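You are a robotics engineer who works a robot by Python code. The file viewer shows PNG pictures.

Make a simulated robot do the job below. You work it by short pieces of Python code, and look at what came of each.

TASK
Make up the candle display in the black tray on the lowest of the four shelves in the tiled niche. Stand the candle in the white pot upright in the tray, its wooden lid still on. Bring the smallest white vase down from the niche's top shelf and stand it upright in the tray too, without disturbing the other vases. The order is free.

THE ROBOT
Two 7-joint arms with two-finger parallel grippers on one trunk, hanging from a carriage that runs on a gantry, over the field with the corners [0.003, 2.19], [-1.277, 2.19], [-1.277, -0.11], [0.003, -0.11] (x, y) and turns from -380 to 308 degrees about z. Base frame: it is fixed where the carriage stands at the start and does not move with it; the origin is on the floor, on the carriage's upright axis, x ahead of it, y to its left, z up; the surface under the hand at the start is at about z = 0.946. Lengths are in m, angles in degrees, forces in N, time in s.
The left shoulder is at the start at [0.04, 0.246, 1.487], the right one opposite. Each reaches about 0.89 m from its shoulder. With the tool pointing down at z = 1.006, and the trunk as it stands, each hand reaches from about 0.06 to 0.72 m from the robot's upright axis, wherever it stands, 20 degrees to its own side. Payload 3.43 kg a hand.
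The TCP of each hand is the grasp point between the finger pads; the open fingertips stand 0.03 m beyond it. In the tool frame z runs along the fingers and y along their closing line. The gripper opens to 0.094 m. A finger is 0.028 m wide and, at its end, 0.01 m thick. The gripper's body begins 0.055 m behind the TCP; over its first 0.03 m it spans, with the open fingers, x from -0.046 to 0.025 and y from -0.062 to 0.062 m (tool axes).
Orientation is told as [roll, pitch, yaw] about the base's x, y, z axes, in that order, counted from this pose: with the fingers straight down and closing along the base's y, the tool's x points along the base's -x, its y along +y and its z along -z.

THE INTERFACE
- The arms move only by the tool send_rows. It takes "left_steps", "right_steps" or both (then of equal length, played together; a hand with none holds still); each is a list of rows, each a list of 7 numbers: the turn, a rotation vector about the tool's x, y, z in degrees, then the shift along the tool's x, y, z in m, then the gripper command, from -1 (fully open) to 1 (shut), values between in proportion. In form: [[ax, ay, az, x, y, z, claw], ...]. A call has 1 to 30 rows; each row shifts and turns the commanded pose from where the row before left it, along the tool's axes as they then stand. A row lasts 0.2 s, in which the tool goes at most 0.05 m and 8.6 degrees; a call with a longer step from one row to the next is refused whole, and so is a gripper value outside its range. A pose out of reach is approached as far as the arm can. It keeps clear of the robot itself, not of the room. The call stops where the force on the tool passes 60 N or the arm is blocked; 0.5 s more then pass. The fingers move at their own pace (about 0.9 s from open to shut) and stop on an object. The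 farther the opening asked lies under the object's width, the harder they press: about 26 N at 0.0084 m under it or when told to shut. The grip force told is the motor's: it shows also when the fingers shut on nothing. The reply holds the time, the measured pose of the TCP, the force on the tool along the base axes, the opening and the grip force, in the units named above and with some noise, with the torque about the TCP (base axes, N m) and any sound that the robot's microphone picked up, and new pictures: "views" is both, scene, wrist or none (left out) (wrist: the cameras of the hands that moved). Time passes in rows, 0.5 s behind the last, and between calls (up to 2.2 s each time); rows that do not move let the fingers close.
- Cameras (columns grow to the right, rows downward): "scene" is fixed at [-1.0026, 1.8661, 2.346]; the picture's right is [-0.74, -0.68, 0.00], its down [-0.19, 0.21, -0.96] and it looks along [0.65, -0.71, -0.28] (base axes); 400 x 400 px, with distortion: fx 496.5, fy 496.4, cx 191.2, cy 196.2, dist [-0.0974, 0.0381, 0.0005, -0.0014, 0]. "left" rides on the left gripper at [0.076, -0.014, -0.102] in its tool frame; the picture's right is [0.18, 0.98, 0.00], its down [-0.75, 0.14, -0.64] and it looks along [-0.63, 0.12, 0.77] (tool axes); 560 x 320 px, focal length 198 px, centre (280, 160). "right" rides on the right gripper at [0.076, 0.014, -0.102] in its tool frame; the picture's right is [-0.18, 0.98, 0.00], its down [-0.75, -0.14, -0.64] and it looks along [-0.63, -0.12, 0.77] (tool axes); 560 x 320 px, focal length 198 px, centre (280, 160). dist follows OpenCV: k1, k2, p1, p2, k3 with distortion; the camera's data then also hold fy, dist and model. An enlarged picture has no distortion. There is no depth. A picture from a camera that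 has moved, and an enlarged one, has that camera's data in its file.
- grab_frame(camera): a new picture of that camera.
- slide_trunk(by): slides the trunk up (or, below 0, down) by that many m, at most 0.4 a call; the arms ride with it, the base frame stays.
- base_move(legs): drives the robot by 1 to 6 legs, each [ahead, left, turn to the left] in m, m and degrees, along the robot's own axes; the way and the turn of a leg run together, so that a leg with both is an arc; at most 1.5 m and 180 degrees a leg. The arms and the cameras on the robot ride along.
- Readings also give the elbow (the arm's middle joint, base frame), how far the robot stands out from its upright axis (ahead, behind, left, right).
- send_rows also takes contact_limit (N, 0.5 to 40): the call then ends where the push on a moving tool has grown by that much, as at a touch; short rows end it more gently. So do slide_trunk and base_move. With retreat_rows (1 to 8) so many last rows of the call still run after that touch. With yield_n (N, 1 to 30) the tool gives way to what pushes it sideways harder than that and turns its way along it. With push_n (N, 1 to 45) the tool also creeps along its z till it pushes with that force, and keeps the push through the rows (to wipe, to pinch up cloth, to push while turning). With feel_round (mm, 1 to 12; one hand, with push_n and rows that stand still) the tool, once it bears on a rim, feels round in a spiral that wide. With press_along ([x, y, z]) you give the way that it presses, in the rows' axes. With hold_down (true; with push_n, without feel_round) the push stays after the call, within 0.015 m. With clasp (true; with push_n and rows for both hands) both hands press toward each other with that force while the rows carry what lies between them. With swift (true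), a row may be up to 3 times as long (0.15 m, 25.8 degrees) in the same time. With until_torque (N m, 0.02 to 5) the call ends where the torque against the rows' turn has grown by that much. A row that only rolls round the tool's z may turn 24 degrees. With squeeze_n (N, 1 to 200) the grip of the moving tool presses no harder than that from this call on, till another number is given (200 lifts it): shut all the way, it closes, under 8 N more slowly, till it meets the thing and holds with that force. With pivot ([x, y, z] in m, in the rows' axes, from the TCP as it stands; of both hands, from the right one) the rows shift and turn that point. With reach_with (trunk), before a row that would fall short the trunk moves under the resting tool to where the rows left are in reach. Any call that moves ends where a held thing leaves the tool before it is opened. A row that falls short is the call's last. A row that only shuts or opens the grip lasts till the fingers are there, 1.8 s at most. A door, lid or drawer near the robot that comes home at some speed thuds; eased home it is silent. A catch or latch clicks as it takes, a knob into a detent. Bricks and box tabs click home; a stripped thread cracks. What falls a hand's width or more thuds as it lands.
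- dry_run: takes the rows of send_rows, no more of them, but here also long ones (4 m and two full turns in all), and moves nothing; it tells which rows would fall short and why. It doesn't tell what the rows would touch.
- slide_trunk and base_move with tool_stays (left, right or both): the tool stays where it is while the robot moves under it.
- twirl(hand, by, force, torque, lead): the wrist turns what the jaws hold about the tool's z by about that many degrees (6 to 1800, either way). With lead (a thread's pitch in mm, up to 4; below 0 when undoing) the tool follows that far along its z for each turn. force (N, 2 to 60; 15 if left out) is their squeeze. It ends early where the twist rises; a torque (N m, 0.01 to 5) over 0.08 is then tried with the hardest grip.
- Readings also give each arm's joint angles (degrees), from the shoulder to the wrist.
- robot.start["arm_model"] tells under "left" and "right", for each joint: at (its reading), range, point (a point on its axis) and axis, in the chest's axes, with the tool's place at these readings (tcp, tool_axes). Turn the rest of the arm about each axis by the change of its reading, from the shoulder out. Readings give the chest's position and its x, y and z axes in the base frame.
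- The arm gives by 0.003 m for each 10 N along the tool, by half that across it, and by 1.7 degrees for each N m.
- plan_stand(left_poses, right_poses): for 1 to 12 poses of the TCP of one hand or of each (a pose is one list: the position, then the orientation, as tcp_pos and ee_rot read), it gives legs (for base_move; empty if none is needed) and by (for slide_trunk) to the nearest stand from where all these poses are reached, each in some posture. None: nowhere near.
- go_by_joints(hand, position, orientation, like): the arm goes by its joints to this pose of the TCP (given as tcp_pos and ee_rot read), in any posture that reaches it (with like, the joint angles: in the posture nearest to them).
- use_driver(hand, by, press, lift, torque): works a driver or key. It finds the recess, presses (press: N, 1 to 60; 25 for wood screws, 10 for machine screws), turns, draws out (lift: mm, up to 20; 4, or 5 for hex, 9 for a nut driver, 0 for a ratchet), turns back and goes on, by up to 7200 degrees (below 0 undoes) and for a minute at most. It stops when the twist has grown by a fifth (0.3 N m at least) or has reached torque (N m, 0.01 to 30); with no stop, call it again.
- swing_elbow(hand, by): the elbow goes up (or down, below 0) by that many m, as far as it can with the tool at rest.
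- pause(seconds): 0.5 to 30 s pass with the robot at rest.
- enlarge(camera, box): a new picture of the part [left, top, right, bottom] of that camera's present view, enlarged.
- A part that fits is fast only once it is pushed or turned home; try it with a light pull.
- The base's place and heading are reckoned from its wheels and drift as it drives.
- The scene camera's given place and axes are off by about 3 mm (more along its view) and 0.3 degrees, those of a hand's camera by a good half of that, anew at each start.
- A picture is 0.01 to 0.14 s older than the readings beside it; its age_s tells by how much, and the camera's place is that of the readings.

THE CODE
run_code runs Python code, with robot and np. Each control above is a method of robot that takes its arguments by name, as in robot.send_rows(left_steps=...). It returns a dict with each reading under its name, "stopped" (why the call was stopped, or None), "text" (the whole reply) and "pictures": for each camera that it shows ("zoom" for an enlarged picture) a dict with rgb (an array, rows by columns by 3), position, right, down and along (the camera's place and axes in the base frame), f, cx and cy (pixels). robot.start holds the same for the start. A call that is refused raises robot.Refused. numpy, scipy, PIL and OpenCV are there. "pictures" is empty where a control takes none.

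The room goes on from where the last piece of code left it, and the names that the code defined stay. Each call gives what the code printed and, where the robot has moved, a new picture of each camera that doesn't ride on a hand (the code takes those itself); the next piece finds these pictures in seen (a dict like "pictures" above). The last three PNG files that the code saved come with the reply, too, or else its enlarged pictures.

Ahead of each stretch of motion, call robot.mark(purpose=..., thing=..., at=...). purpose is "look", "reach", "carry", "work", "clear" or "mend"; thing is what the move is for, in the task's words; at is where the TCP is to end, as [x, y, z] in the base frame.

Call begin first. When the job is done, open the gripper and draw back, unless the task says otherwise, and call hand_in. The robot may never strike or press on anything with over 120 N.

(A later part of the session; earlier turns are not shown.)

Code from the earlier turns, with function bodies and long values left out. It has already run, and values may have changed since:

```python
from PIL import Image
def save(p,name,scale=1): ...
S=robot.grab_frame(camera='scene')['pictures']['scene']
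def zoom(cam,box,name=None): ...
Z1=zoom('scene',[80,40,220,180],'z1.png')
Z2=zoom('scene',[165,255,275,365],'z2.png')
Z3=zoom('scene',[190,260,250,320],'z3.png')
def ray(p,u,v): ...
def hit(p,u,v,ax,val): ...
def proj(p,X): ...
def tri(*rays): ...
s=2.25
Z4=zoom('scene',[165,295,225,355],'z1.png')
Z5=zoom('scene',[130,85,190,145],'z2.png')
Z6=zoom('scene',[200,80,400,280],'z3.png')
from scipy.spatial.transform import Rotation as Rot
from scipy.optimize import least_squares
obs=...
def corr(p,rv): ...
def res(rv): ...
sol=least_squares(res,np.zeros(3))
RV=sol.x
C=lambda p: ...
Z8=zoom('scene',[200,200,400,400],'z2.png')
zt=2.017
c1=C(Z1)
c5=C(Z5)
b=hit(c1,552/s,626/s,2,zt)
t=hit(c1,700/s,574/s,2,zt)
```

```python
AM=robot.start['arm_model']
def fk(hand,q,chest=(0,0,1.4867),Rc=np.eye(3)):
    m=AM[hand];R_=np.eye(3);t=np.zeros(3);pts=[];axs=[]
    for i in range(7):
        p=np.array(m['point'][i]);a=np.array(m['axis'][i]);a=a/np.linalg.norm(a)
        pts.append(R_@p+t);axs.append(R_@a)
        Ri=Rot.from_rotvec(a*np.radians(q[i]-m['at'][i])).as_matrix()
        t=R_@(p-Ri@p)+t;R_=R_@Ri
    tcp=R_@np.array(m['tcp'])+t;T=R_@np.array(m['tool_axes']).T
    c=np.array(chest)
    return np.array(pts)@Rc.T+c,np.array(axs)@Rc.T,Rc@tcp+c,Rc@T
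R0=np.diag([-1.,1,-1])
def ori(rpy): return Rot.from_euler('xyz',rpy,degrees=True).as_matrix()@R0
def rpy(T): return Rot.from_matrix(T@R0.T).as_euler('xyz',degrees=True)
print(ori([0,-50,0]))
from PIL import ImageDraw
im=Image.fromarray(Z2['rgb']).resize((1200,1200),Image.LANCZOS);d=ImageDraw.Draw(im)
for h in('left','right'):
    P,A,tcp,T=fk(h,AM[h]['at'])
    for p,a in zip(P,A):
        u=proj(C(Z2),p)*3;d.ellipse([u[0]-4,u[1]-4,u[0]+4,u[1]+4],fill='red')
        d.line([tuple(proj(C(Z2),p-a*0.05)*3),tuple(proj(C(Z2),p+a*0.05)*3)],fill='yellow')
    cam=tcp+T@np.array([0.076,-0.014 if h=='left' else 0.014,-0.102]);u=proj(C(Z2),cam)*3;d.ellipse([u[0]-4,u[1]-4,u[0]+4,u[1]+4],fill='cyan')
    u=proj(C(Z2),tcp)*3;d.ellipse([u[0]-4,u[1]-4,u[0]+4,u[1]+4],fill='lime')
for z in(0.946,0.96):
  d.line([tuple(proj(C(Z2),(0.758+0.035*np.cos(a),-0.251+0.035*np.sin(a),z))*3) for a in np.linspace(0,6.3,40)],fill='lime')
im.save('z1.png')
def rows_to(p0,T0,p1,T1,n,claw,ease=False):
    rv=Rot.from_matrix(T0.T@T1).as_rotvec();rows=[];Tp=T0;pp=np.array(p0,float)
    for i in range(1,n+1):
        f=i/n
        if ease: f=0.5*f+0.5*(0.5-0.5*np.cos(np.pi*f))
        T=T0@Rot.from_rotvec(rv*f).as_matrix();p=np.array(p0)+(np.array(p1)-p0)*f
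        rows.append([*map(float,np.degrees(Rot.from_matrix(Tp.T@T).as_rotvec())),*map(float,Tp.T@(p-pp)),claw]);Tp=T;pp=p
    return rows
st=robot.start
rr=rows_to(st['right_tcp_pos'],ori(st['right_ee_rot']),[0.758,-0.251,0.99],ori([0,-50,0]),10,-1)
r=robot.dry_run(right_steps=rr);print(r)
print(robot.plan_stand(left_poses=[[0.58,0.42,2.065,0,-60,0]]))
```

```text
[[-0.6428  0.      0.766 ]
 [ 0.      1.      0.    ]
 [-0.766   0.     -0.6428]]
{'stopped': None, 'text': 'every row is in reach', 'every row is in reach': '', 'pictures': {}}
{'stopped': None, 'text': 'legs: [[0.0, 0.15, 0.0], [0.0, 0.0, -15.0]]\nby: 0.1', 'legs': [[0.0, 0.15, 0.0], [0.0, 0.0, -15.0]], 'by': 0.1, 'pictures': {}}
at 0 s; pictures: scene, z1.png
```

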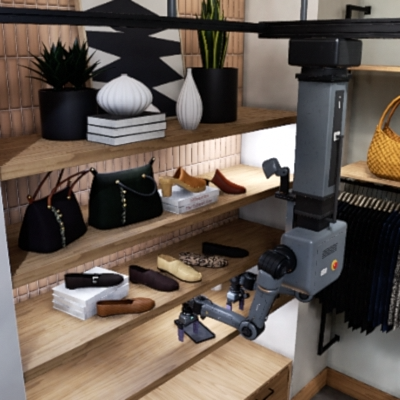

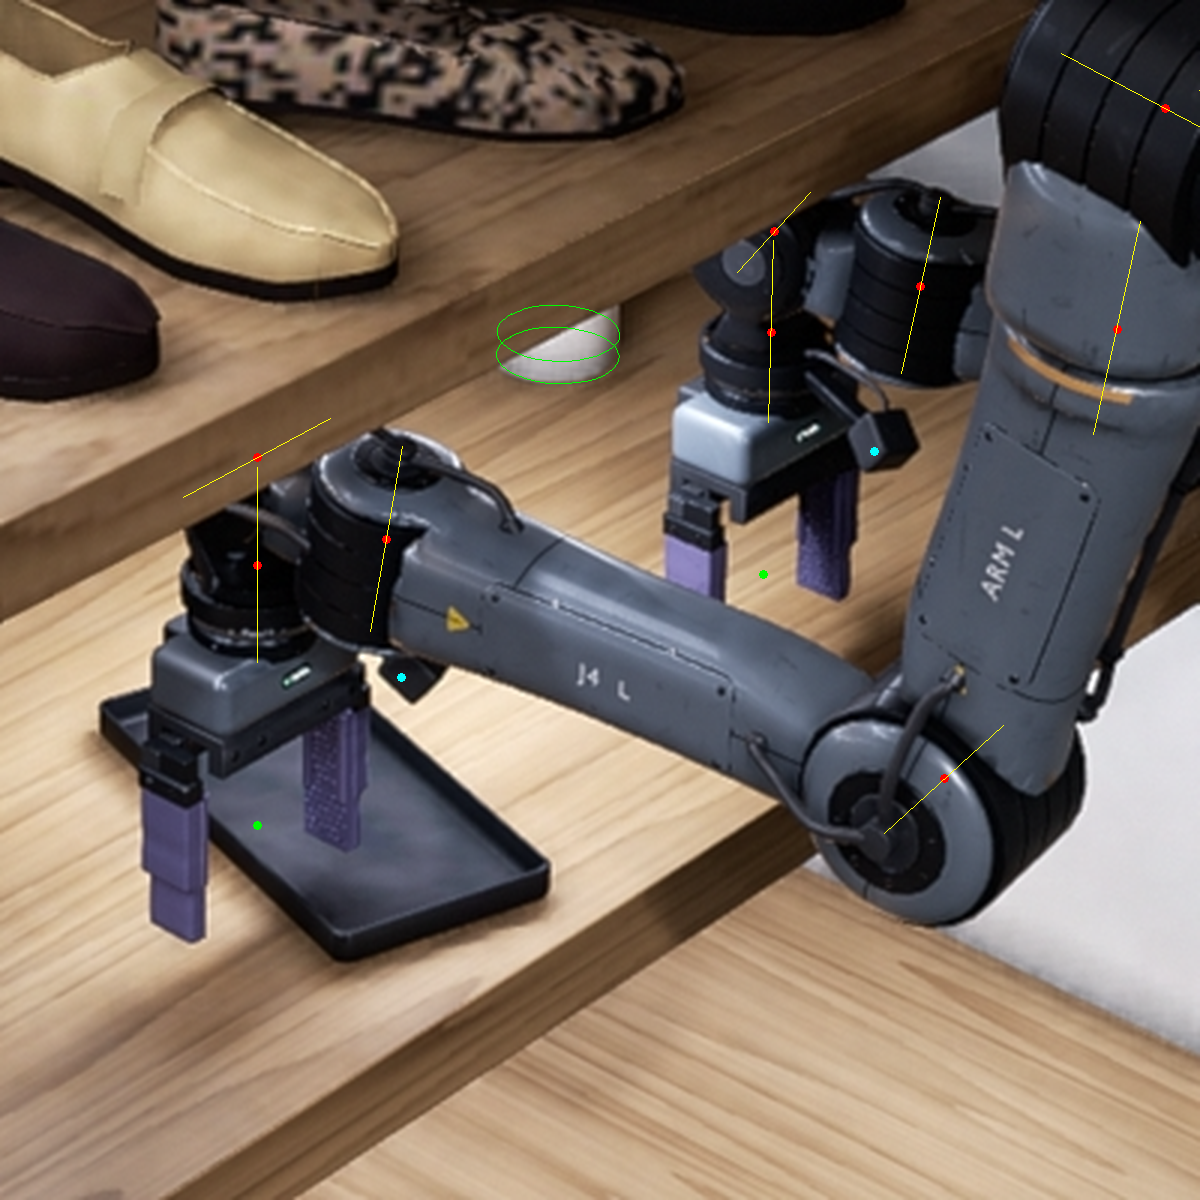

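```python
from scipy.interpolate import PchipInterpolator, CubicSpline
def body_spheres(hand,q,chest,Rc=np.eye(3),w=0.094):
    P,A,tcp,T=fk(hand,q,chest,Rc);out=[]
    sg=1 if hand=='left' else -1
    for f in np.linspace(0,1,10): out.append(('upper',P[1]+(P[3]-P[1])*f,0.052))
    for f in (-0.025,0.025): out.append(('elbow',P[3]+A[3]*f,0.053))
    for f in np.linspace(0,1,12): out.append(('fore',P[3]+(P[4]-P[3])*f,0.038))
    for f in (-0.02,0,0.022): out.append(('j5',P[4]+sg*A[4]*f,0.041))
    for f in (-0.025,0,0.025): out.append(('j6',P[5]+A[5]*f,0.034))
    out+=hand_spheres(hand,tcp,T,w)
    return out
def hand_spheres(hand,tcp,T,w=0.094):
    sg=1 if hand=='left' else -1;out=[]
    out.append(('j7',tcp+T@[0,0,-0.135],0.038))
    for x in(-0.046,-0.01,0.025):
        for y in np.linspace(-0.062,0.062,7):
            for z in(-0.055,-0.085,-0.115): out.append(('body',tcp+T@[x,y,z],0.0))
    out.append(('cam',tcp+T@[0.081,-0.014*sg,-0.108],0.024))
    for y in(-1,1):
        for x in(-0.014,0.014):
            for z,th in((0.03,0.01),(0.005,0.014),(-0.025,0.015)): out.append(('finger',tcp+T@[x,y*(w/2+th),z],0.0))
    return out
BOX={f'shelf{i+1}':([0.375,-0.56,z-0.044],[0.835,1.2,z]) for i,z in enumerate((0.946,1.302,1.659,2.017))}
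BOX['back']=([0.835,-1,0],[1,2,3]);BOX['wallR']=([0.365,-1,0],[1,-0.555,3]);BOX['books']=([0.385,0.512,2.017],[0.56,0.785,2.11]);BOX['rail']=([-0.1,-0.3,2.39],[0.12,2.4,2.5])
BOX['picture']=([0.73,0.05,2.017],[0.835,0.7,2.8])
def sd_box(p,b):
    lo,hi=np.array(b[0]),np.array(b[1]);d=np.maximum(lo-p,p-hi)
    return np.linalg.norm(np.maximum(d,0),axis=-1)+np.minimum(d.max(axis=-1),0)
SPH={'tall':[((0.469,0.302,2.017+h),r) for h,r in((0.04,0.048),(0.07,0.056),(0.095,0.057),(0.13,0.05),(0.16,0.038),(0.19,0.025),(0.22,0.014),(0.25,0.011))],
     'big':[((0.48+0.04*np.cos(a),0.645+0.04*np.sin(a),2.175),0.068) for a in np.linspace(0,6.28,12)]}
def clear(sp,skip=()):
    pts=np.array([x[1] for x in sp]);rad=np.array([x[2] for x in sp]);res=[]
    for k,b in BOX.items():
        d=sd_box(pts,b)-rad
        for nm in set(x[0] for x in sp):
            if nm in skip: continue
            res.append((round(float(min(d[i] for i in range(len(sp)) if sp[i][0]==nm)),3),nm,k))
    for k,l in SPH.items():
        d=np.min([np.linalg.norm(pts-np.array(c),axis=1)-r for c,r in l],axis=0)-rad;i=d.argmin();res.append((round(float(d[i]),3),sp[i][0],k))
    return sorted(res)
def jac(hand,q,chest,Rc):
    P,A,tcp,T=fk(hand,q,chest,Rc)
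    return np.vstack([np.cross(A,tcp-P).T,A.T*0.3]),tcp,T
def ik(hand,q,p,Tt,chest,Rc=np.eye(3),it=40):
    q=np.array(q,float);rg=np.array(AM[hand]['range'])
    for _ in range(it):
        J,tcp,T=jac(hand,q,chest,Rc);e=np.r_[p-tcp,0.3*Rot.from_matrix(Tt@T.T).as_rotvec()]
        if np.linalg.norm(e)<2e-4:break
        dq=np.degrees(J.T@np.linalg.solve(J@J.T+1e-4*np.eye(6),e));dq*=min(1,8/np.abs(dq).max())
        q=np.clip(q+dq,rg[:,0],rg[:,1])
    return q,np.linalg.norm(e)
def path(wps,n=None,v=0.035,w=6.5):
    W=np.array(wps,float)
    seg=np.maximum(np.linalg.norm(np.diff(W[:,:3],axis=0),axis=1)/v,np.linalg.norm(np.diff(W[:,3:],axis=0),axis=1)/w)+1e-6
    t=np.r_[0,np.cumsum(seg)];f=PchipInterpolator(t,W,axis=0)
    if n is None:n=max(2,int(np.ceil(t[-1]*1.15)))
    u=np.arange(n+1)/n;u=0.5*u+0.5*(0.5-0.5*np.cos(np.pi*u))
    return f(u*t[-1])
def to_rows(P,claw):
    rows=[]
    for i,(a,b) in enumerate(zip(P[:-1],P[1:])):
        Ta,Tb=ori(a[3:]),ori(b[3:])
        rows.append([*map(float,np.degrees(Rot.from_matrix(Ta.T@Tb).as_rotvec())),*map(float,Ta.T@(b[:3]-a[:3])),float(claw if np.isscalar(claw) else claw[i])])
    return rows
ST=dict(robot.start)
def upd(r,show=True):
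    ST.update({k:v for k,v in r.items()})
    if show: print(r['text'])
    return r
def pose(h): return np.r_[ST[h+'_tcp_pos'],ST[h+'_ee_rot']]
def sim(h,P,q=None,chest=None,Rc=None,k=3,every=1,skip=()):
    q=ST[h+'_joint angles'] if q is None else q
    chest=ST['chest position'] if chest is None else chest
    Rc=np.array(ST['chest axes']).T if Rc is None else Rc
    for i,p in enumerate(P):
        q,e=ik(h,q,p[:3],ori(p[3:]),chest,Rc)
        if i%every==0 or i==len(P)-1: print(i,p.round(3),q.round(0),round(e,4),'elb',fk(h,q,chest,Rc)[0][3].round(2),clear(body_spheres(h,q,chest,Rc),skip)[:k])
    return q
PR=path([pose('right'),[0.62,-0.235,1.02,0,-50,-5]],n=10)
PL=path([pose('left'),[0.44,0.42,1.03,0,-50,0]],n=10)
q=sim('right',PR,every=2);sim('left',PL,every=2)
P2=path([PR[-1],[0.758,-0.251,0.995,0,-50,-5]])
sim('right',P2,q);sim('right',P2,q,chest=(0,0,1.41))
```

```text
0 [ 0.46  -0.058  1.    -0.1    0.     0.   ] [  11.   -4.  -27.   88.   10. -100.   17.] 0.0 elb [ 0.13 -0.21  1.16] [(0.019, 'j5', 'shelf2'), (0.024, 'finger', 'shelf1'), (0.034, 'j6', 'shelf2')]
2 [ 0.483 -0.084  1.003 -0.085 -7.387 -0.739] [ 10.  -1. -26.  90.  10. -93.  16.] 0.0 elb [ 0.13 -0.23  1.16] [(0.018, 'j5', 'shelf2'), (0.025, 'finger', 'shelf1'), (0.032, 'j6', 'shelf2')]
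4 [  0.519  -0.124   1.007  -0.063 -18.637  -1.864] [  9.   3. -24.  93.  10. -83.  15.] 0.0 elb [ 0.12 -0.25  1.16] [(0.022, 'j5', 'shelf2'), (0.028, 'finger', 'shelf1'), (0.034, 'j6', 'shelf2')]
6 [  0.56   -0.169   1.012  -0.037 -31.363  -3.136] [  8.   7. -20.  92.  10. -69.  15.] 0.0 elb [ 0.12 -0.27  1.16] [(0.033, 'j5', 'shelf2'), (0.034, 'finger', 'shelf1'), (0.046, 'j6', 'shelf2')]
8 [  0.596  -0.209   1.017  -0.015 -42.613  -4.261] [  8.   9. -18.  89.   9. -55.  15.] 0.0 elb [ 0.12 -0.29  1.16] [(0.039, 'finger', 'shelf1'), (0.047, 'j5', 'shelf2'), (0.063, 'j6', 'shelf2')]
10 [  0.62   -0.235   1.02    0.    -50.     -5.   ] [  9.  11. -16.  86.   9. -45.  16.] 0.0 elb [ 0.12 -0.3   1.16] [(0.044, 'finger', 'shelf1'), (0.057, 'cam', 'shelf1'), (0.058, 'j5', 'shelf2')]
0 [ 0.486  0.288  1.     0.     0.1   -0.1  ] [  10.    0.    7.   91.   -6. -100.   -1.] 0.0 elb [0.13 0.25 1.16] [(0.019, 'j5', 'shelf2'), (0.024, 'finger', 'shelf1'), (0.034, 'j6', 'shelf2')]
2 [ 0.479  0.307  1.005  0.    -7.302 -0.085] [  5.  -1.  11.  97.  -7. -94.  -4.] 0.0 elb [0.1  0.25 1.15] [(0.018, 'j5', 'shelf2'), (0.027, 'finger', 'shelf1'), (0.031, 'j6', 'shelf2')]
4 [  0.469   0.337   1.011   0.    -18.575  -0.063] [ -0.  -6.  20. 104. -10. -84. -11.] 0.0001 elb [0.07 0.22 1.15] [(0.031, 'j6', 'shelf2'), (0.032, 'finger', 'shelf1'), (0.036, 'j5', 'shelf2')]
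6 [  0.457   0.371   1.019   0.    -31.325  -0.037] [  1. -18.  38. 108. -21. -73. -21.] 0.0 elb [0.07 0.16 1.16] [(0.039, 'j6', 'shelf2'), (0.04, 'finger', 'shelf1'), (0.077, 'j5', 'shelf2')]
8 [  0.447   0.4     1.026   0.    -42.598  -0.015] [  7. -23.  58. 108. -46. -63. -16.] 0.0003 elb [0.1  0.14 1.17] [(0.048, 'finger', 'shelf1'), (0.068, 'j6', 'shelf2'), (0.096, 'j7', 'shelf2')]
10 [  0.44   0.42   1.03   0.   -50.     0.  ] [  9. -22.  67. 106. -59. -55. -12.] 0.0 elb [0.1  0.15 1.17] [(0.054, 'finger', 'shelf1'), (0.091, 'cam', 'shelf1'), (0.094, 'j6', 'shelf2')]
0 [  0.62   -0.235   1.02    0.    -50.     -5.   ] [  9.  11. -16.  86.   9. -45.  16.] 0.0 elb [ 0.12 -0.3   1.16] [(0.044, 'finger', 'shelf1'), (0.057, 'cam', 'shelf1'), (0.058, 'j5', 'shelf2')]
1 [  0.64   -0.237   1.016   0.    -50.     -5.   ] [ 12.  10. -16.  81.   8. -43.  16.] 0.0 elb [ 0.14 -0.29  1.17] [(0.04, 'finger', 'shelf1'), (0.054, 'cam', 'shelf1'), (0.06, 'j5', 'shelf2')]
2 [  0.671  -0.241   1.011   0.    -50.     -5.   ] [ 18.   9. -15.  73.   6. -40.  17.] 0.0 elb [ 0.17 -0.29  1.18] [(0.035, 'finger', 'shelf1'), (0.048, 'cam', 'shelf1'), (0.061, 'j5', 'shelf2')]
3 [  0.707  -0.245   1.004   0.    -50.     -5.   ] [ 25.   7. -15.  61.   5. -36.  17.] 0.0 elb [ 0.21 -0.28  1.19] [(0.028, 'finger', 'shelf1'), (0.042, 'cam', 'shelf1'), (0.061, 'fore', 'shelf2')]
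4 [  0.738  -0.249   0.999   0.    -50.     -5.   ] [ 32.   6. -15.  49.   4. -31.  17.] 0.0 elb [ 0.24 -0.27  1.22] [(0.023, 'finger', 'shelf1'), (0.036, 'cam', 'shelf1'), (0.041, 'fore', 'shelf2')]
5 [  0.758  -0.251   0.995   0.    -50.     -5.   ] [ 38.   4. -15.  39.   3. -27.  17.] 0.0 elb [ 0.27 -0.26  1.24] [(0.019, 'finger', 'shelf1'), (0.019, 'fore', 'shelf2'), (0.032, 'cam', 'shelf1')]
0 [  0.62   -0.235   1.02    0.    -50.     -5.   ] [ 10.  11. -15.  97.   9. -56.  15.] 0.0 elb [ 0.13 -0.31  1.09] [(0.044, 'finger', 'shelf1'), (0.057, 'cam', 'shelf1'), (0.074, 'j5', 'shelf2')]
1 [  0.64   -0.237   1.016   0.    -50.     -5.   ] [ 13.  10. -14.  92.   7. -55.  15.] 0.0 elb [ 0.14 -0.3   1.09] [(0.04, 'finger', 'shelf1'), (0.054, 'cam', 'shelf1'), (0.076, 'j5', 'shelf2')]
2 [  0.671  -0.241   1.011   0.    -50.     -5.   ] [ 18.   9. -13.  85.   5. -52.  15.] 0.0 elb [ 0.17 -0.29  1.1 ] [(0.035, 'finger', 'shelf1'), (0.048, 'cam', 'shelf1'), (0.078, 'j5', 'shelf2')]
3 [  0.707  -0.245   1.004   0.    -50.     -5.   ] [ 24.   8. -13.  75.   4. -49.  15.] 0.0001 elb [ 0.2  -0.29  1.11] [(0.028, 'finger', 'shelf1'), (0.042, 'cam', 'shelf1'), (0.075, 'body', 'shelf1')]
4 [  0.738  -0.249   0.999   0.    -50.     -5.   ] [ 30.   7. -12.  65.   3. -45.  15.] 0.0001 elb [ 0.23 -0.28  1.13] [(0.023, 'finger', 'shelf1'), (0.036, 'cam', 'shelf1'), (0.061, 'finger', 'back')]
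5 [  0.758  -0.251   0.995   0.    -50.     -5.   ] [ 34.   6. -12.  58.   2. -42.  15.] 0.0 elb [ 0.25 -0.27  1.15] [(0.019, 'finger', 'shelf1'), (0.032, 'cam', 'shelf1'), (0.04, 'finger', 'back')]
at 0 s; pictures: none, as the robot has not moved
```

```python
import time
def Rz(a): return Rot.from_euler('z',a,degrees=True).as_matrix()
def ik_sw(hand,q0,p,Tt,chest,Rc,j,val):
    rg=np.array(AM[hand]['range']);q=np.array(q0,float);q[j]=val
    for _ in range(40):
        J,tcp,T=jac(hand,q,chest,Rc);e=np.r_[p-tcp,0.3*Rot.from_matrix(Tt@T.T).as_rotvec()]
        if np.linalg.norm(e)<3e-4:break
        J[:,j]=0
        dq=np.degrees(J.T@np.linalg.solve(J@J.T+1e-4*np.eye(6),e));dq*=min(1,15/np.abs(dq).max())
        q=np.clip(q+dq,rg[:,0],rg[:,1])
    return q,np.linalg.norm(e)
t0=time.time()
for th in (-55,-62):
  for bx,by in [(0,0.19),(-0.05,0.19),(-0.08,0.19),(0,0.1),(-0.05,0.1),(0,0.0),(0,0.3),(-0.04,0.3),(0,0.4)]:
    for j5 in (-60,-30,0,30,60):
        ch=(bx,by,1.627)
        q,e=ik_sw('left',[125,5,-j5,50,j5,-105,0],np.array([0.56,0.44,2.067]),ori([0,th,0]),ch,np.eye(3),4,j5)
        if e<0.002:
            print(th,bx,by,q.round(0),fk('left',q,ch)[0][3].round(2),clear(body_spheres('left',q,ch),('finger','body','cam'))[:2])
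print(time.time()-t0)
```

```text
-55 -0.05 0.19 [ 130.    2.    7.   25.  -30. -102.   26.] [0.23 0.45 1.87] [(-0.002, 'j5', 'books'), (0.001, 'fore', 'books')]
-55 -0.05 0.19 [ 125.    0.    0.   34.    0. -104.   -0.] [0.25 0.44 1.85] [(-0.001, 'fore', 'shelf4'), (0.021, 'body', 'tall')]
-55 -0.05 0.19 [ 130.   -2.   -6.   25.   30. -101.  -26.] [0.23 0.42 1.87] [(0.009, 'fore', 'shelf4'), (0.021, 'body', 'tall')]
-55 0 0.1 [ 135.   11.   18.   20.  -60. -109.   45.] [0.25 0.42 1.88] [(-0.019, 'j5', 'books'), (-0.016, 'fore', 'books')]
-55 0 0.1 [ 124.    6.   15.   43.  -30. -115.   16.] [0.3  0.39 1.84] [(-0.023, 'fore', 'shelf4'), (0.01, 'j5', 'books')]
-55 0 0.1 [ 122.    7.    3.   48.    0. -114.   -8.] [0.31 0.39 1.83] [(-0.027, 'fore', 'shelf4'), (0.021, 'body', 'tall')]
-55 0 0.1 [ 124.    9.  -10.   43.   30. -115.  -33.] [0.3  0.39 1.84] [(-0.025, 'fore', 'shelf4'), (0.019, 'j5', 'tall')]
-55 0 0.1 [ 136.    5.  -16.   20.   60. -109.  -61.] [0.26 0.37 1.89] [(-0.005, 'j5', 'tall'), (-0.002, 'fore', 'shelf4')]
-55 -0.05 0.1 [137.  11.   3.  10. -30. -93.  19.] [0.19 0.41 1.89] [(0.006, 'j5', 'books'), (0.013, 'fore', 'books')]
-55 -0.05 0.1 [ 128.    7.    2.   28.    0. -102.   -8.] [0.23 0.39 1.86] [(0.006, 'fore', 'shelf4'), (0.021, 'body', 'tall')]
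-55 -0.05 0.1 [138.   5.  -1.  10.  30. -93. -34.] [0.19 0.37 1.9 ] [(0.021, 'body', 'tall'), (0.029, 'fore', 'shelf4')]
-55 0 0.0 [ 132.   17.   12.   26.  -30. -106.   10.] [0.26 0.35 1.87] [(-0.002, 'fore', 'shelf4'), (0.019, 'j5', 'books')]
-55 0 0.0 [ 128.   16.    5.   35.    0. -108.  -16.] [0.28 0.34 1.85] [(-0.011, 'fore', 'shelf4'), (0.021, 'body', 'tall')]
-55 0 0.0 [ 132.   15.   -5.   26.   30. -106.  -42.] [0.26 0.33 1.87] [(-0.005, 'fore', 'shelf4'), (0.012, 'j5', 'tall')]
-55 0 0.3 [ 139.   -5.   12.   14.  -60. -104.   63.] [0.24 0.52 1.9 ] [(-0.032, 'fore', 'books'), (-0.022, 'j5', 'books')]
-55 0 0.3 [ 125.  -10.    9.   42.  -30. -114.   34.] [0.3  0.49 1.84] [(-0.024, 'fore', 'shelf4'), (-0.012, 'j5', 'books')]
-55 0 0.3 [ 122.   -8.   -4.   47.    0. -114.    9.] [0.31 0.49 1.83] [(-0.026, 'fore', 'shelf4'), (0.014, 'fore', 'books')]
-55 0 0.3 [ 125.   -7.  -15.   42.   30. -114.  -15.] [0.3  0.49 1.84] [(-0.022, 'fore', 'shelf4'), (0.021, 'body', 'tall')]
-55 0 0.3 [ 139.  -13.  -14.   14.   60. -104.  -44.] [0.23 0.46 1.89] [(0.009, 'fore', 'shelf4'), (0.01, 'j5', 'tall')]
-55 -0.04 0.3 [ 132.   -6.    4.   22.  -30. -101.   35.] [0.23 0.51 1.88] [(-0.012, 'j5', 'books'), (-0.009, 'fore', 'books')]
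-55 -0.04 0.3 [ 127.   -8.   -3.   32.    0. -104.    9.] [0.25 0.5  1.85] [(-0.0, 'fore', 'shelf4'), (0.02, 'j5', 'books')]
-55 -0.04 0.3 [ 132.  -11.   -8.   22.   30. -100.  -17.] [0.23 0.48 1.87] [(0.011, 'fore', 'shelf4'), (0.021, 'body', 'tall')]
-55 0 0.4 [ 135.  -15.    4.   21.  -30. -103.   44.] [0.25 0.56 1.88] [(-0.021, 'fore', 'books'), (-0.019, 'j5', 'books')]
-55 0 0.4 [ 129.  -17.   -5.   32.    0. -107.   17.] [0.27 0.55 1.86] [(-0.007, 'fore', 'shelf4'), (0.004, 'fore', 'books')]
-55 0 0.4 [ 135.  -19.  -10.   21.   30. -103.   -9.] [0.24 0.53 1.87] [(0.005, 'fore', 'shelf4'), (0.021, 'body', 'tall')]
-62 0 0.19 [ 117.   -3.   13.   58.  -30. -115.   22.] [0.33 0.43 1.81] [(-0.036, 'fore', 'shelf4'), (0.004, 'j5', 'books')]
-62 0 0.19 [ 115.    0.    0.   61.    0. -114.   -0.] [0.33 0.44 1.8 ] [(-0.035, 'fore', 'shelf4'), (0.019, 'j5', 'shelf4')]
-62 0 0.19 [ 117.    3.  -12.   58.   30. -115.  -23.] [0.33 0.45 1.81] [(-0.036, 'fore', 'shelf4'), (0.02, 'body', 'tall')]
-62 -0.05 0.19 [132.   5.   4.  21. -60. -93.  53.] [0.22 0.47 1.88] [(-0.031, 'j5', 'books'), (-0.023, 'fore', 'books')]
-62 -0.05 0.19 [ 120.    1.    8.   44.  -30. -103.   24.] [0.27 0.44 1.82] [(-0.009, 'fore', 'shelf4'), (0.001, 'j5', 'books')]
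-62 -0.05 0.19 [ 118.    0.    0.   48.    0. -104.   -0.] [0.27 0.44 1.81] [(-0.013, 'fore', 'shelf4'), (0.018, 'j5', 'shelf4')]
-62 -0.05 0.19 [ 120.   -0.   -8.   44.   30. -103.  -25.] [0.27 0.43 1.82] [(-0.009, 'fore', 'shelf4'), (0.02, 'body', 'tall')]
-62 -0.05 0.19 [132.  -5.  -4.  21.  60. -93. -54.] [0.22 0.41 1.88] [(0.01, 'j5', 'tall'), (0.016, 'fore', 'shelf4')]
-62 -0.08 0.19 [125.   3.   4.  30. -30. -94.  26.] [0.22 0.45 1.85] [(-0.002, 'j5', 'books'), (0.005, 'fore', 'books')]
-62 -0.08 0.19 [122.   0.   0.  37.   0. -97.  -0.] [0.23 0.44 1.83] [(0.003, 'fore', 'shelf4'), (0.018, 'j5', 'shelf4')]
-62 -0.08 0.19 [125.  -2.  -3.  30.  30. -94. -27.] [0.22 0.42 1.85] [(0.01, 'fore', 'shelf4'), (0.02, 'body', 'tall')]
-62 0 0.1 [ 125.    5.   27.   42.  -60. -115.   40.] [0.3  0.39 1.84] [(-0.029, 'fore', 'shelf4'), (-0.019, 'j5', 'books')]
-62 0 0.1 [ 118.    5.   17.   55.  -30. -113.   15.] [0.32 0.38 1.81] [(-0.032, 'fore', 'shelf4'), (0.013, 'j5', 'books')]
-62 0 0.1 [ 116.    7.    5.   58.    0. -112.   -8.] [0.33 0.39 1.8 ] [(-0.032, 'fore', 'shelf4'), (0.019, 'j5', 'shelf4')]
-62 0 0.1 [ 118.    9.   -7.   55.   30. -113.  -32.] [0.32 0.4  1.81] [(-0.035, 'fore', 'shelf4'), (0.02, 'body', 'tall')]
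-62 0 0.1 [ 125.   10.  -19.   42.   60. -115.  -57.] [0.3  0.39 1.84] [(-0.028, 'fore', 'shelf4'), (0.0, 'j5', 'tall')]
-62 -0.05 0.1 [ 122.    8.   11.   39.  -30. -101.   17.] [0.26 0.4  1.83] [(-0.006, 'fore', 'shelf4'), (0.01, 'j5', 'books')]
-62 -0.05 0.1 [ 120.    7.    4.   45.    0. -102.   -8.] [0.27 0.39 1.82] [(-0.01, 'fore', 'shelf4'), (0.018, 'j5', 'shelf4')]
-62 -0.05 0.1 [ 122.    6.   -3.   39.   30. -101.  -33.] [0.26 0.38 1.83] [(-0.006, 'fore', 'shelf4'), (0.02, 'body', 'tall')]
-62 0 0.0 [134.  20.  15.  21. -60. -99.  36.] [0.24 0.37 1.87] [(-0.012, 'j5', 'books'), (-0.009, 'fore', 'books')]
-62 0 0.0 [ 123.   15.   18.   44.  -30. -108.    8.] [0.3  0.34 1.83] [(-0.019, 'fore', 'shelf4'), (0.018, 'j5', 'shelf4')]
-62 0 0.0 [ 121.   15.    9.   48.    0. -108.  -17.] [0.31 0.34 1.82] [(-0.023, 'fore', 'shelf4'), (0.02, 'body', 'tall')]
-62 0 0.0 [ 123.   15.   -2.   44.   30. -108.  -42.] [0.3  0.34 1.83] [(-0.024, 'fore', 'shelf4'), (0.015, 'j5', 'tall')]
-62 0 0.0 [135.  12.  -5.  21.  60. -99. -70.] [0.25 0.32 1.88] [(-0.007, 'j5', 'tall'), (0.003, 'fore', 'shelf4')]
-62 0 0.3 [ 125.  -11.   18.   41.  -60. -114.   59.] [0.3  0.49 1.84] [(-0.036, 'j5', 'books'), (-0.027, 'fore', 'books')]
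-62 0 0.3 [ 118.  -10.    7.   54.  -30. -113.   33.] [0.32 0.49 1.81] [(-0.034, 'fore', 'shelf4'), (-0.009, 'j5', 'books')]
-62 0 0.3 [ 116.   -8.   -6.   57.    0. -112.   10.] [0.33 0.5  1.8 ] [(-0.032, 'fore', 'shelf4'), (0.014, 'fore', 'books')]
-62 0 0.3 [ 119.   -6.  -17.   54.   30. -113.  -14.] [0.32 0.5  1.82] [(-0.031, 'fore', 'shelf4'), (0.02, 'body', 'tall')]
-62 0 0.3 [ 126.   -7.  -27.   41.   60. -114.  -40.] [0.3  0.49 1.84] [(-0.027, 'fore', 'shelf4'), (0.015, 'j5', 'tall')]
-62 -0.04 0.3 [137.  -3.  -3.  14. -60. -88.  64.] [0.21 0.53 1.89] [(-0.034, 'j5', 'books'), (-0.018, 'fore', 'books')]
-62 -0.04 0.3 [ 122.   -8.    3.   42.  -30. -104.   34.] [0.27 0.5  1.83] [(-0.012, 'fore', 'shelf4'), (-0.011, 'j5', 'books')]
-62 -0.04 0.3 [ 119.   -8.   -5.   47.    0. -104.    9.] [0.28 0.5  1.82] [(-0.014, 'fore', 'shelf4'), (0.018, 'j5', 'shelf4')]
-62 -0.04 0.3 [ 122.   -8.  -13.   42.   30. -104.  -16.] [0.27 0.49 1.83] [(-0.01, 'fore', 'shelf4'), (0.02, 'body', 'tall')]
-62 -0.04 0.3 [136. -15.  -3.  15.  60. -88. -45.] [0.2  0.46 1.88] [(0.02, 'body', 'tall'), (0.024, 'fore', 'shelf4')]
-62 0 0.4 [141. -12.  -2.  11. -60. -90.  72.] [0.22 0.57 1.9 ] [(-0.026, 'j5', 'books'), (-0.019, 'fore', 'books')]
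-62 0 0.4 [ 124.  -16.    1.   41.  -30. -107.   43.] [0.29 0.55 1.84] [(-0.021, 'fore', 'books'), (-0.021, 'fore', 'shelf4')]
-62 0 0.4 [ 121.  -16.   -9.   46.    0. -107.   18.] [0.3  0.55 1.82] [(-0.021, 'fore', 'shelf4'), (-0.001, 'fore', 'books')]
-62 0 0.4 [ 124.  -16.  -17.   41.   30. -107.   -7.] [0.29 0.54 1.83] [(-0.016, 'fore', 'shelf4'), (0.018, 'j5', 'shelf4')]
0.42341160774230957
at 0 s; pictures: none, as the robot has not moved
```

```python
PR=path([pose('right'),[0.63,-0.24,1.025,0,-50,0]],n=10)
PL=path([pose('left'),[0.45,0.36,1.05,0,-55,14]],n=10)
q=sim('right',PR,every=2);sim('left',PL,every=1)
print(robot.dry_run(left_steps=to_rows(PL,-1),right_steps=to_rows(PR,-1))['text'])
print(np.abs(np.array(to_rows(PL,-1))).max(0))
```

```text
0 [ 0.46  -0.058  1.    -0.1    0.     0.   ] [  11.   -4.  -27.   88.   10. -100.   17.] 0.0 elb [ 0.13 -0.21  1.16] [(0.019, 'j5', 'shelf2'), (0.024, 'finger', 'shelf1'), (0.034, 'j6', 'shelf2')]
2 [ 0.485 -0.085  1.004 -0.085 -7.387  0.   ] [ 10.  -1. -25.  90.  10. -94.  15.] 0.0 elb [ 0.13 -0.23  1.16] [(0.018, 'j5', 'shelf2'), (0.026, 'finger', 'shelf1'), (0.031, 'j6', 'shelf2')]
4 [  0.523  -0.126   1.009  -0.063 -18.637   0.   ] [  9.   3. -22.  92.   9. -83.  13.] 0.0 elb [ 0.12 -0.25  1.16] [(0.021, 'j5', 'shelf2'), (0.03, 'finger', 'shelf1'), (0.033, 'j6', 'shelf2')]
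6 [  0.566  -0.172   1.016  -0.037 -31.363   0.   ] [  8.   5. -16.  92.   6. -68.  11.] 0.0 elb [ 0.12 -0.26  1.16] [(0.03, 'j5', 'shelf2'), (0.037, 'finger', 'shelf1'), (0.044, 'j6', 'shelf2')]
8 [  0.605  -0.213   1.021  -0.015 -42.613   0.   ] [  8.   6. -11.  89.   2. -54.  10.] 0.0 elb [ 0.12 -0.27  1.16] [(0.042, 'j5', 'shelf2'), (0.044, 'finger', 'shelf1'), (0.06, 'j6', 'shelf2')]
10 [  0.63   -0.24    1.025   0.    -50.      0.   ] [  9.   7.  -8.  85.   0. -44.  10.] 0.0 elb [ 0.12 -0.28  1.16] [(0.049, 'finger', 'shelf1'), (0.052, 'j5', 'shelf2'), (0.062, 'cam', 'shelf1')]
0 [ 0.486  0.288  1.     0.     0.1   -0.1  ] [  10.    0.    7.   91.   -6. -100.   -1.] 0.0 elb [0.13 0.25 1.16] [(0.019, 'j5', 'shelf2'), (0.024, 'finger', 'shelf1'), (0.034, 'j6', 'shelf2')]
1 [ 0.484  0.292  1.003  0.    -3.329  0.778] [  7.  -0.   8.  94.  -6. -98.  -1.] 0.0 elb [0.12 0.25 1.15] [(0.017, 'j5', 'shelf2'), (0.027, 'finger', 'shelf1'), (0.031, 'j6', 'shelf2')]
2 [ 0.481  0.298  1.008  0.    -8.041  1.983] [  5.  -1.   9.  98.  -5. -94.  -2.] 0.0 elb [0.1  0.25 1.15] [(0.016, 'j5', 'shelf2'), (0.028, 'j6', 'shelf2'), (0.03, 'finger', 'shelf1')]
3 [  0.477   0.306   1.013   0.    -13.843   3.468] [  1.  -1.  10. 102.  -5. -89.  -2.] 0.0 elb [0.08 0.24 1.15] [(0.02, 'j5', 'shelf2'), (0.027, 'j6', 'shelf2'), (0.034, 'finger', 'shelf1')]
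4 [  0.473   0.315   1.019   0.    -20.438   5.156] [ -3.  -2.  12. 106.  -5. -83.  -2.] 0.0 elb [0.05 0.24 1.15] [(0.027, 'j6', 'shelf2'), (0.034, 'j5', 'shelf2'), (0.04, 'finger', 'shelf1')]
5 [  0.468   0.324   1.025   0.    -27.45    6.95 ] [ -7.  -4.  13. 110.  -5. -75.  -2.] 0.0 elb [0.03 0.23 1.15] [(0.03, 'j6', 'shelf2'), (0.046, 'finger', 'shelf1'), (0.054, 'j5', 'shelf2')]
6 [  0.463   0.333   1.031   0.    -34.462   8.744] [-11.  -5.  15. 113.  -5. -67.  -2.] 0.0 elb [0.01 0.23 1.15] [(0.037, 'j6', 'shelf2'), (0.053, 'finger', 'shelf1'), (0.075, 'j5', 'shelf2')]
7 [  0.459   0.342   1.037   0.    -41.057  10.432] [-14.  -6.  16. 114.  -5. -59.  -2.] 0.0 elb [-0.01  0.22  1.15] [(0.05, 'j6', 'shelf2'), (0.06, 'finger', 'shelf1'), (0.081, 'j7', 'shelf2')]
8 [  0.455   0.349   1.043   0.    -46.859  11.917] [-17.  -7.  17. 116.  -5. -51.  -1.] 0.0 elb [-0.03  0.22  1.15] [(0.065, 'j6', 'shelf2'), (0.066, 'finger', 'shelf1'), (0.086, 'j7', 'shelf2')]
9 [  0.452   0.355   1.047   0.    -51.571  13.122] [-19.  -7.  17. 116.  -5. -45.  -1.] 0.0 elb [-0.04  0.21  1.16] [(0.071, 'finger', 'shelf1'), (0.077, 'j6', 'shelf2'), (0.092, 'cam', 'shelf1')]
10 [  0.45   0.36   1.05   0.   -55.    14.  ] [-20.  -8.  17. 116.  -4. -40.  -1.] 0.0 elb [-0.05  0.21  1.16] [(0.075, 'finger', 'shelf1'), (0.087, 'j6', 'shelf2'), (0.089, 'cam', 'shelf1')]
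every row is in reach
[1.034  7.0111 1.6409 0.0028 0.0097 0.0073 1.    ]
at 0 s; pictures: scene
```

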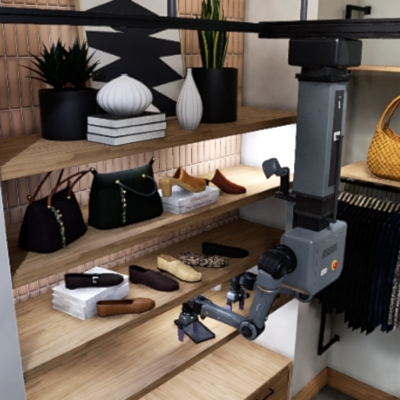

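```python
PR=path([pose('right'),[0.545,-0.149,1.007,0,-25,0],[0.63,-0.24,1.025,0,-50,0]],n=10)
PL=path([pose('left'),[0.468,0.324,1.013,0,-27.5,7],[0.45,0.36,1.05,0,-55,14]],n=10)
robot.mark(purpose='reach',thing='the candle in the white pot',at=[0.758,-0.251,0.995])
r=upd(robot.send_rows(left_steps=to_rows(PL,-1),right_steps=to_rows(PR,-1),views='wrist'))
R1=r['pictures']['right'];L1=r['pictures']['left']
save(R1,'r.png',2);save(L1,'l.png',2)
```

```text
clock: 2.5
left_tcp_pos: [0.4489, 0.3593, 1.049]
left_ee_rot: [-0.5, -55.1, 14.4]
left_contact_force: [0.2, -0.1, 0.5]
left_ft_torque: [0.0, -0.01, 0.04]
left_gripper_width: 0.0938
left_grasp_force: 0.0
left_joint angles: [-19.9, -7.6, 17.3, 115.8, -4.4, -39.8, -0.5]
left_elbow: [-0.047, 0.2085, 1.1611]
right_tcp_pos: [0.63, -0.2387, 1.0254]
right_ee_rot: [-0.1, -49.8, 0.2]
right_contact_force: [-0.5, -0.2, -0.1]
right_ft_torque: [0.02, 0.04, 0.03]
right_gripper_width: 0.094
right_grasp_force: 0.0
right_joint angles: [9.3, 7.1, -8.2, 84.8, -0.2, -43.7, 10.9]
right_elbow: [0.125, -0.2844, 1.1581]
left joints allow a turn about the tool's z of: [230.0, -10.0]
right joints allow a turn about the tool's z of: [50.0, -310.0]
trunk travel left (down, up): [-0.64, 0.141]
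robot x, y, heading: [-0.0015, -0.0029, -0.4]
stands out: [0.662, 0.115, 0.422, 0.343]
chest position: [0.0006, 0.0016, 1.4867]
chest axes: [[1.0, 0.0, 0.0], [0.0, 1.0, 0.0001], [0.0, -0.0001, 1.0]]
at 2 s; pictures: scene, r.png, l.png
```

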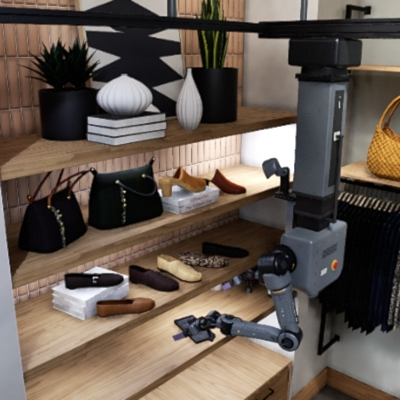

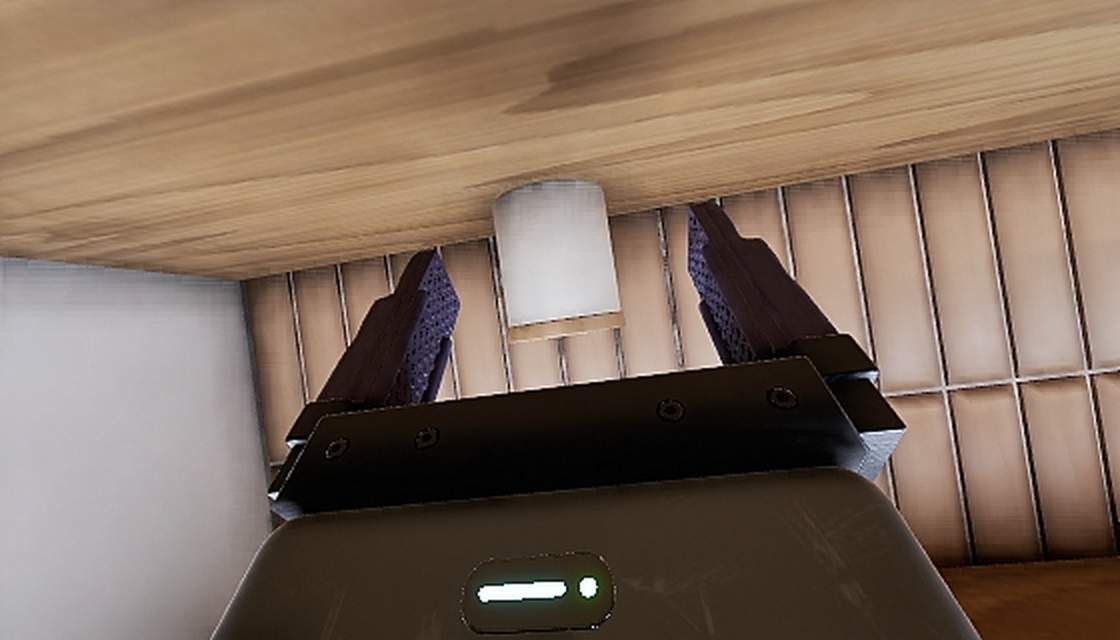

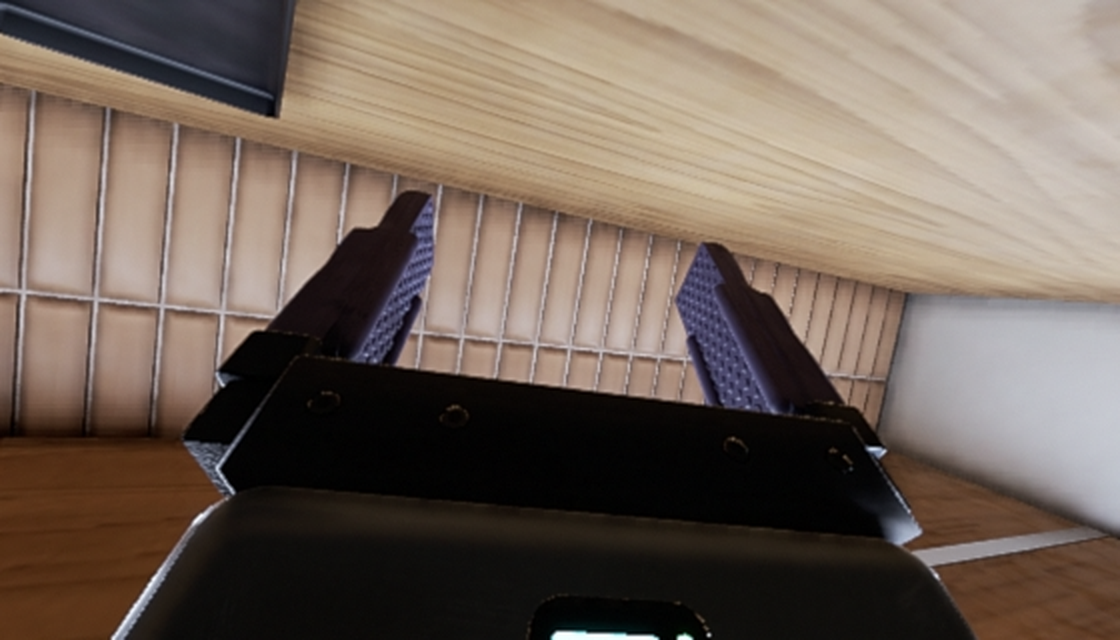

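```python
RZ=zoom('right',[225,75,335,185],'z1.png')
ZT=zoom('scene',[165,295,225,355],'z2.png')
```

```text
(320, 560, 3) {'position': array([ 0.5019, -0.2262,  1.0338]), 'right': array([0.1156, 0.9832, 0.1408]), 'down': array([-0.0023, -0.1415,  0.9899]), 'along': array([ 0.9933, -0.1148, -0.0141]), 'f': 576.8, 'cx': 280.0, 'cy': 247.3, 'age_s': 0.086}
(400, 400, 3) {'position': array([-1.0026,  1.8661,  2.346 ]), 'right': array([-0.7358, -0.6772,  0.    ]), 'down': array([-0.1888,  0.2051, -0.9604]), 'along': array([ 0.6503, -0.7067, -0.2787]), 'f': 3243.7, 'cx': 174.5, 'cy': -648.1, 'age_s': 0.096}
at 2 s; pictures: z1.png, z2.png
```

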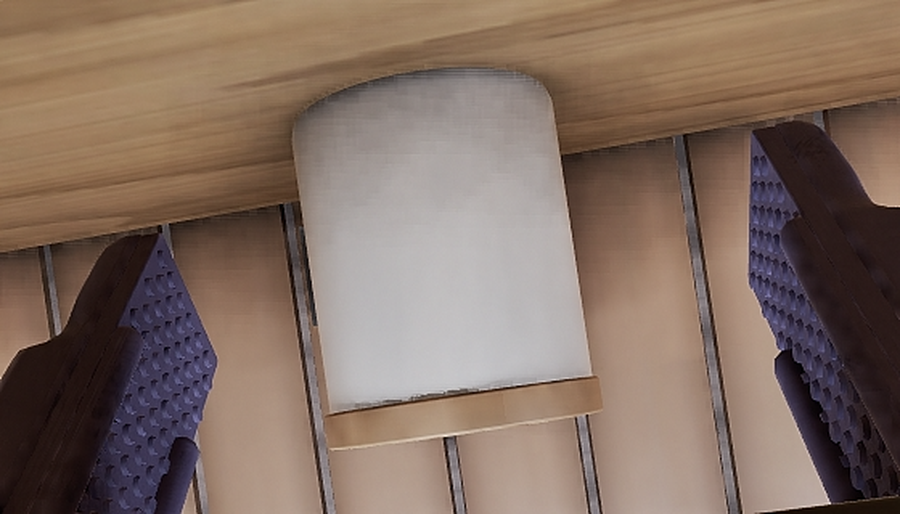

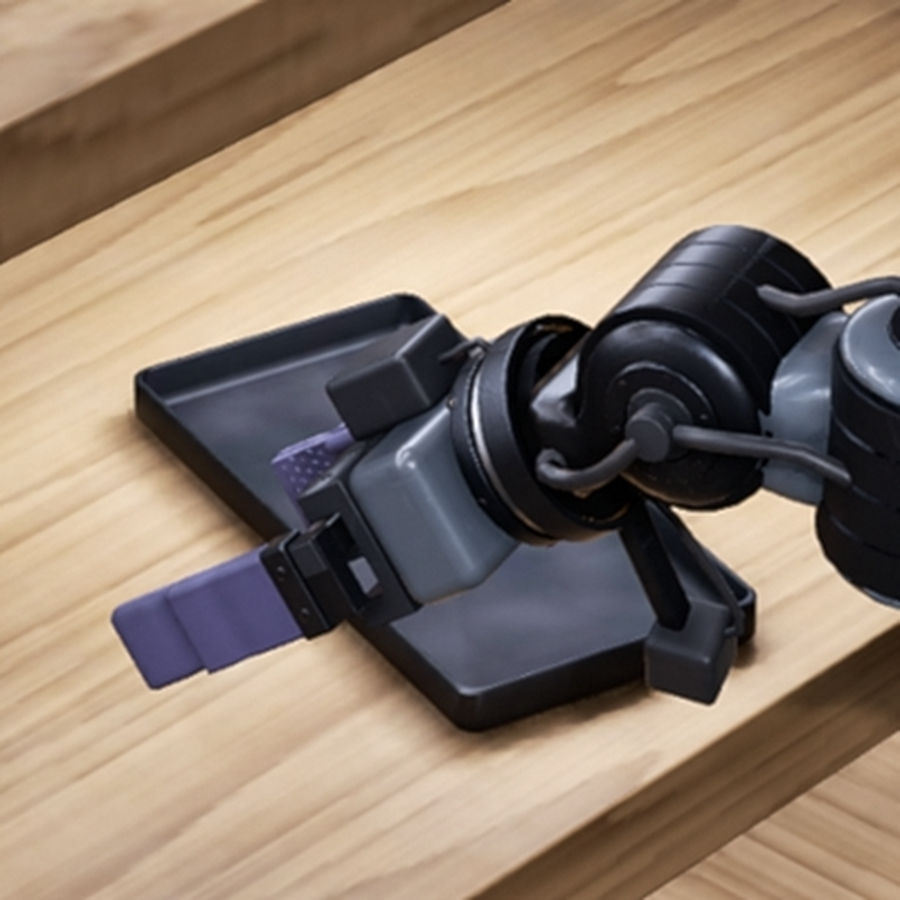

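```python
k=900/560
def az(p,u,v):
    o,d=ray(p,u,v);return np.arctan2(d[1],d[0])
aL=[az(RZ,u/k,v/k) for u,v in[(292,140),(329,408)]];aR=[az(RZ,u/k,v/k) for u,v in[(554,108),(592,372)]]
print(np.degrees(aL),np.degrees(aR))
am=(np.mean(aL)+np.mean(aR))/2;ha=abs(np.mean(aL)-np.mean(aR))/2
a_s=az(C(Z3),481/s,380/s);os_=Z3['position'][:2];n=np.array([-np.sin(a_s),np.cos(a_s)])
o=RZ['position'][:2];dv=np.array([np.cos(am),np.sin(am)])
D=-((o-os_)@n)/(dv@n-np.sin(ha));cc=o+D*dv;rad=D*np.sin(ha);print('centre',cc,'r',rad)
print('front bottom',hit(RZ,420/k,70/k,2,0.946))
print('lid bottom/top',hit(RZ,462/k,395/k,0,cc[0]-rad),hit(RZ,467/k,434/k,0,cc[0]-rad-0.001))
print('lid r',D*np.sin(abs(az(RZ,326/k,430/k)-az(RZ,601/k,392/k))/2))
TC=np.array([hit(C(ZT),u/s,v/s,2,0.963) for u,v in [(468,698),(760,594),(408,290),(130,372)]]);print(TC,TC.mean(0))
print(hit(L1,277/2,117/2,2,0.963))
```

```text
[-14.0098 -14.0473] [2.257  2.2482]
centre [ 0.7628 -0.2531] r 0.0371459630188354
front bottom [ 0.738  -0.2492  0.946 ]
lid bottom/top [ 0.7257 -0.2491  1.0305] [ 0.7247 -0.2491  1.04  ]
lid r 0.03883311121980289
[[0.4339 0.2866 0.963 ]
 [0.4034 0.1718 0.963 ]
 [0.6295 0.1057 0.963 ]
 [0.6634 0.2168 0.963 ]] [0.5326 0.1952 0.963 ]
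[0.6505 0.218  0.963 ]
at 2 s; pictures: none, as the robot has not moved
```

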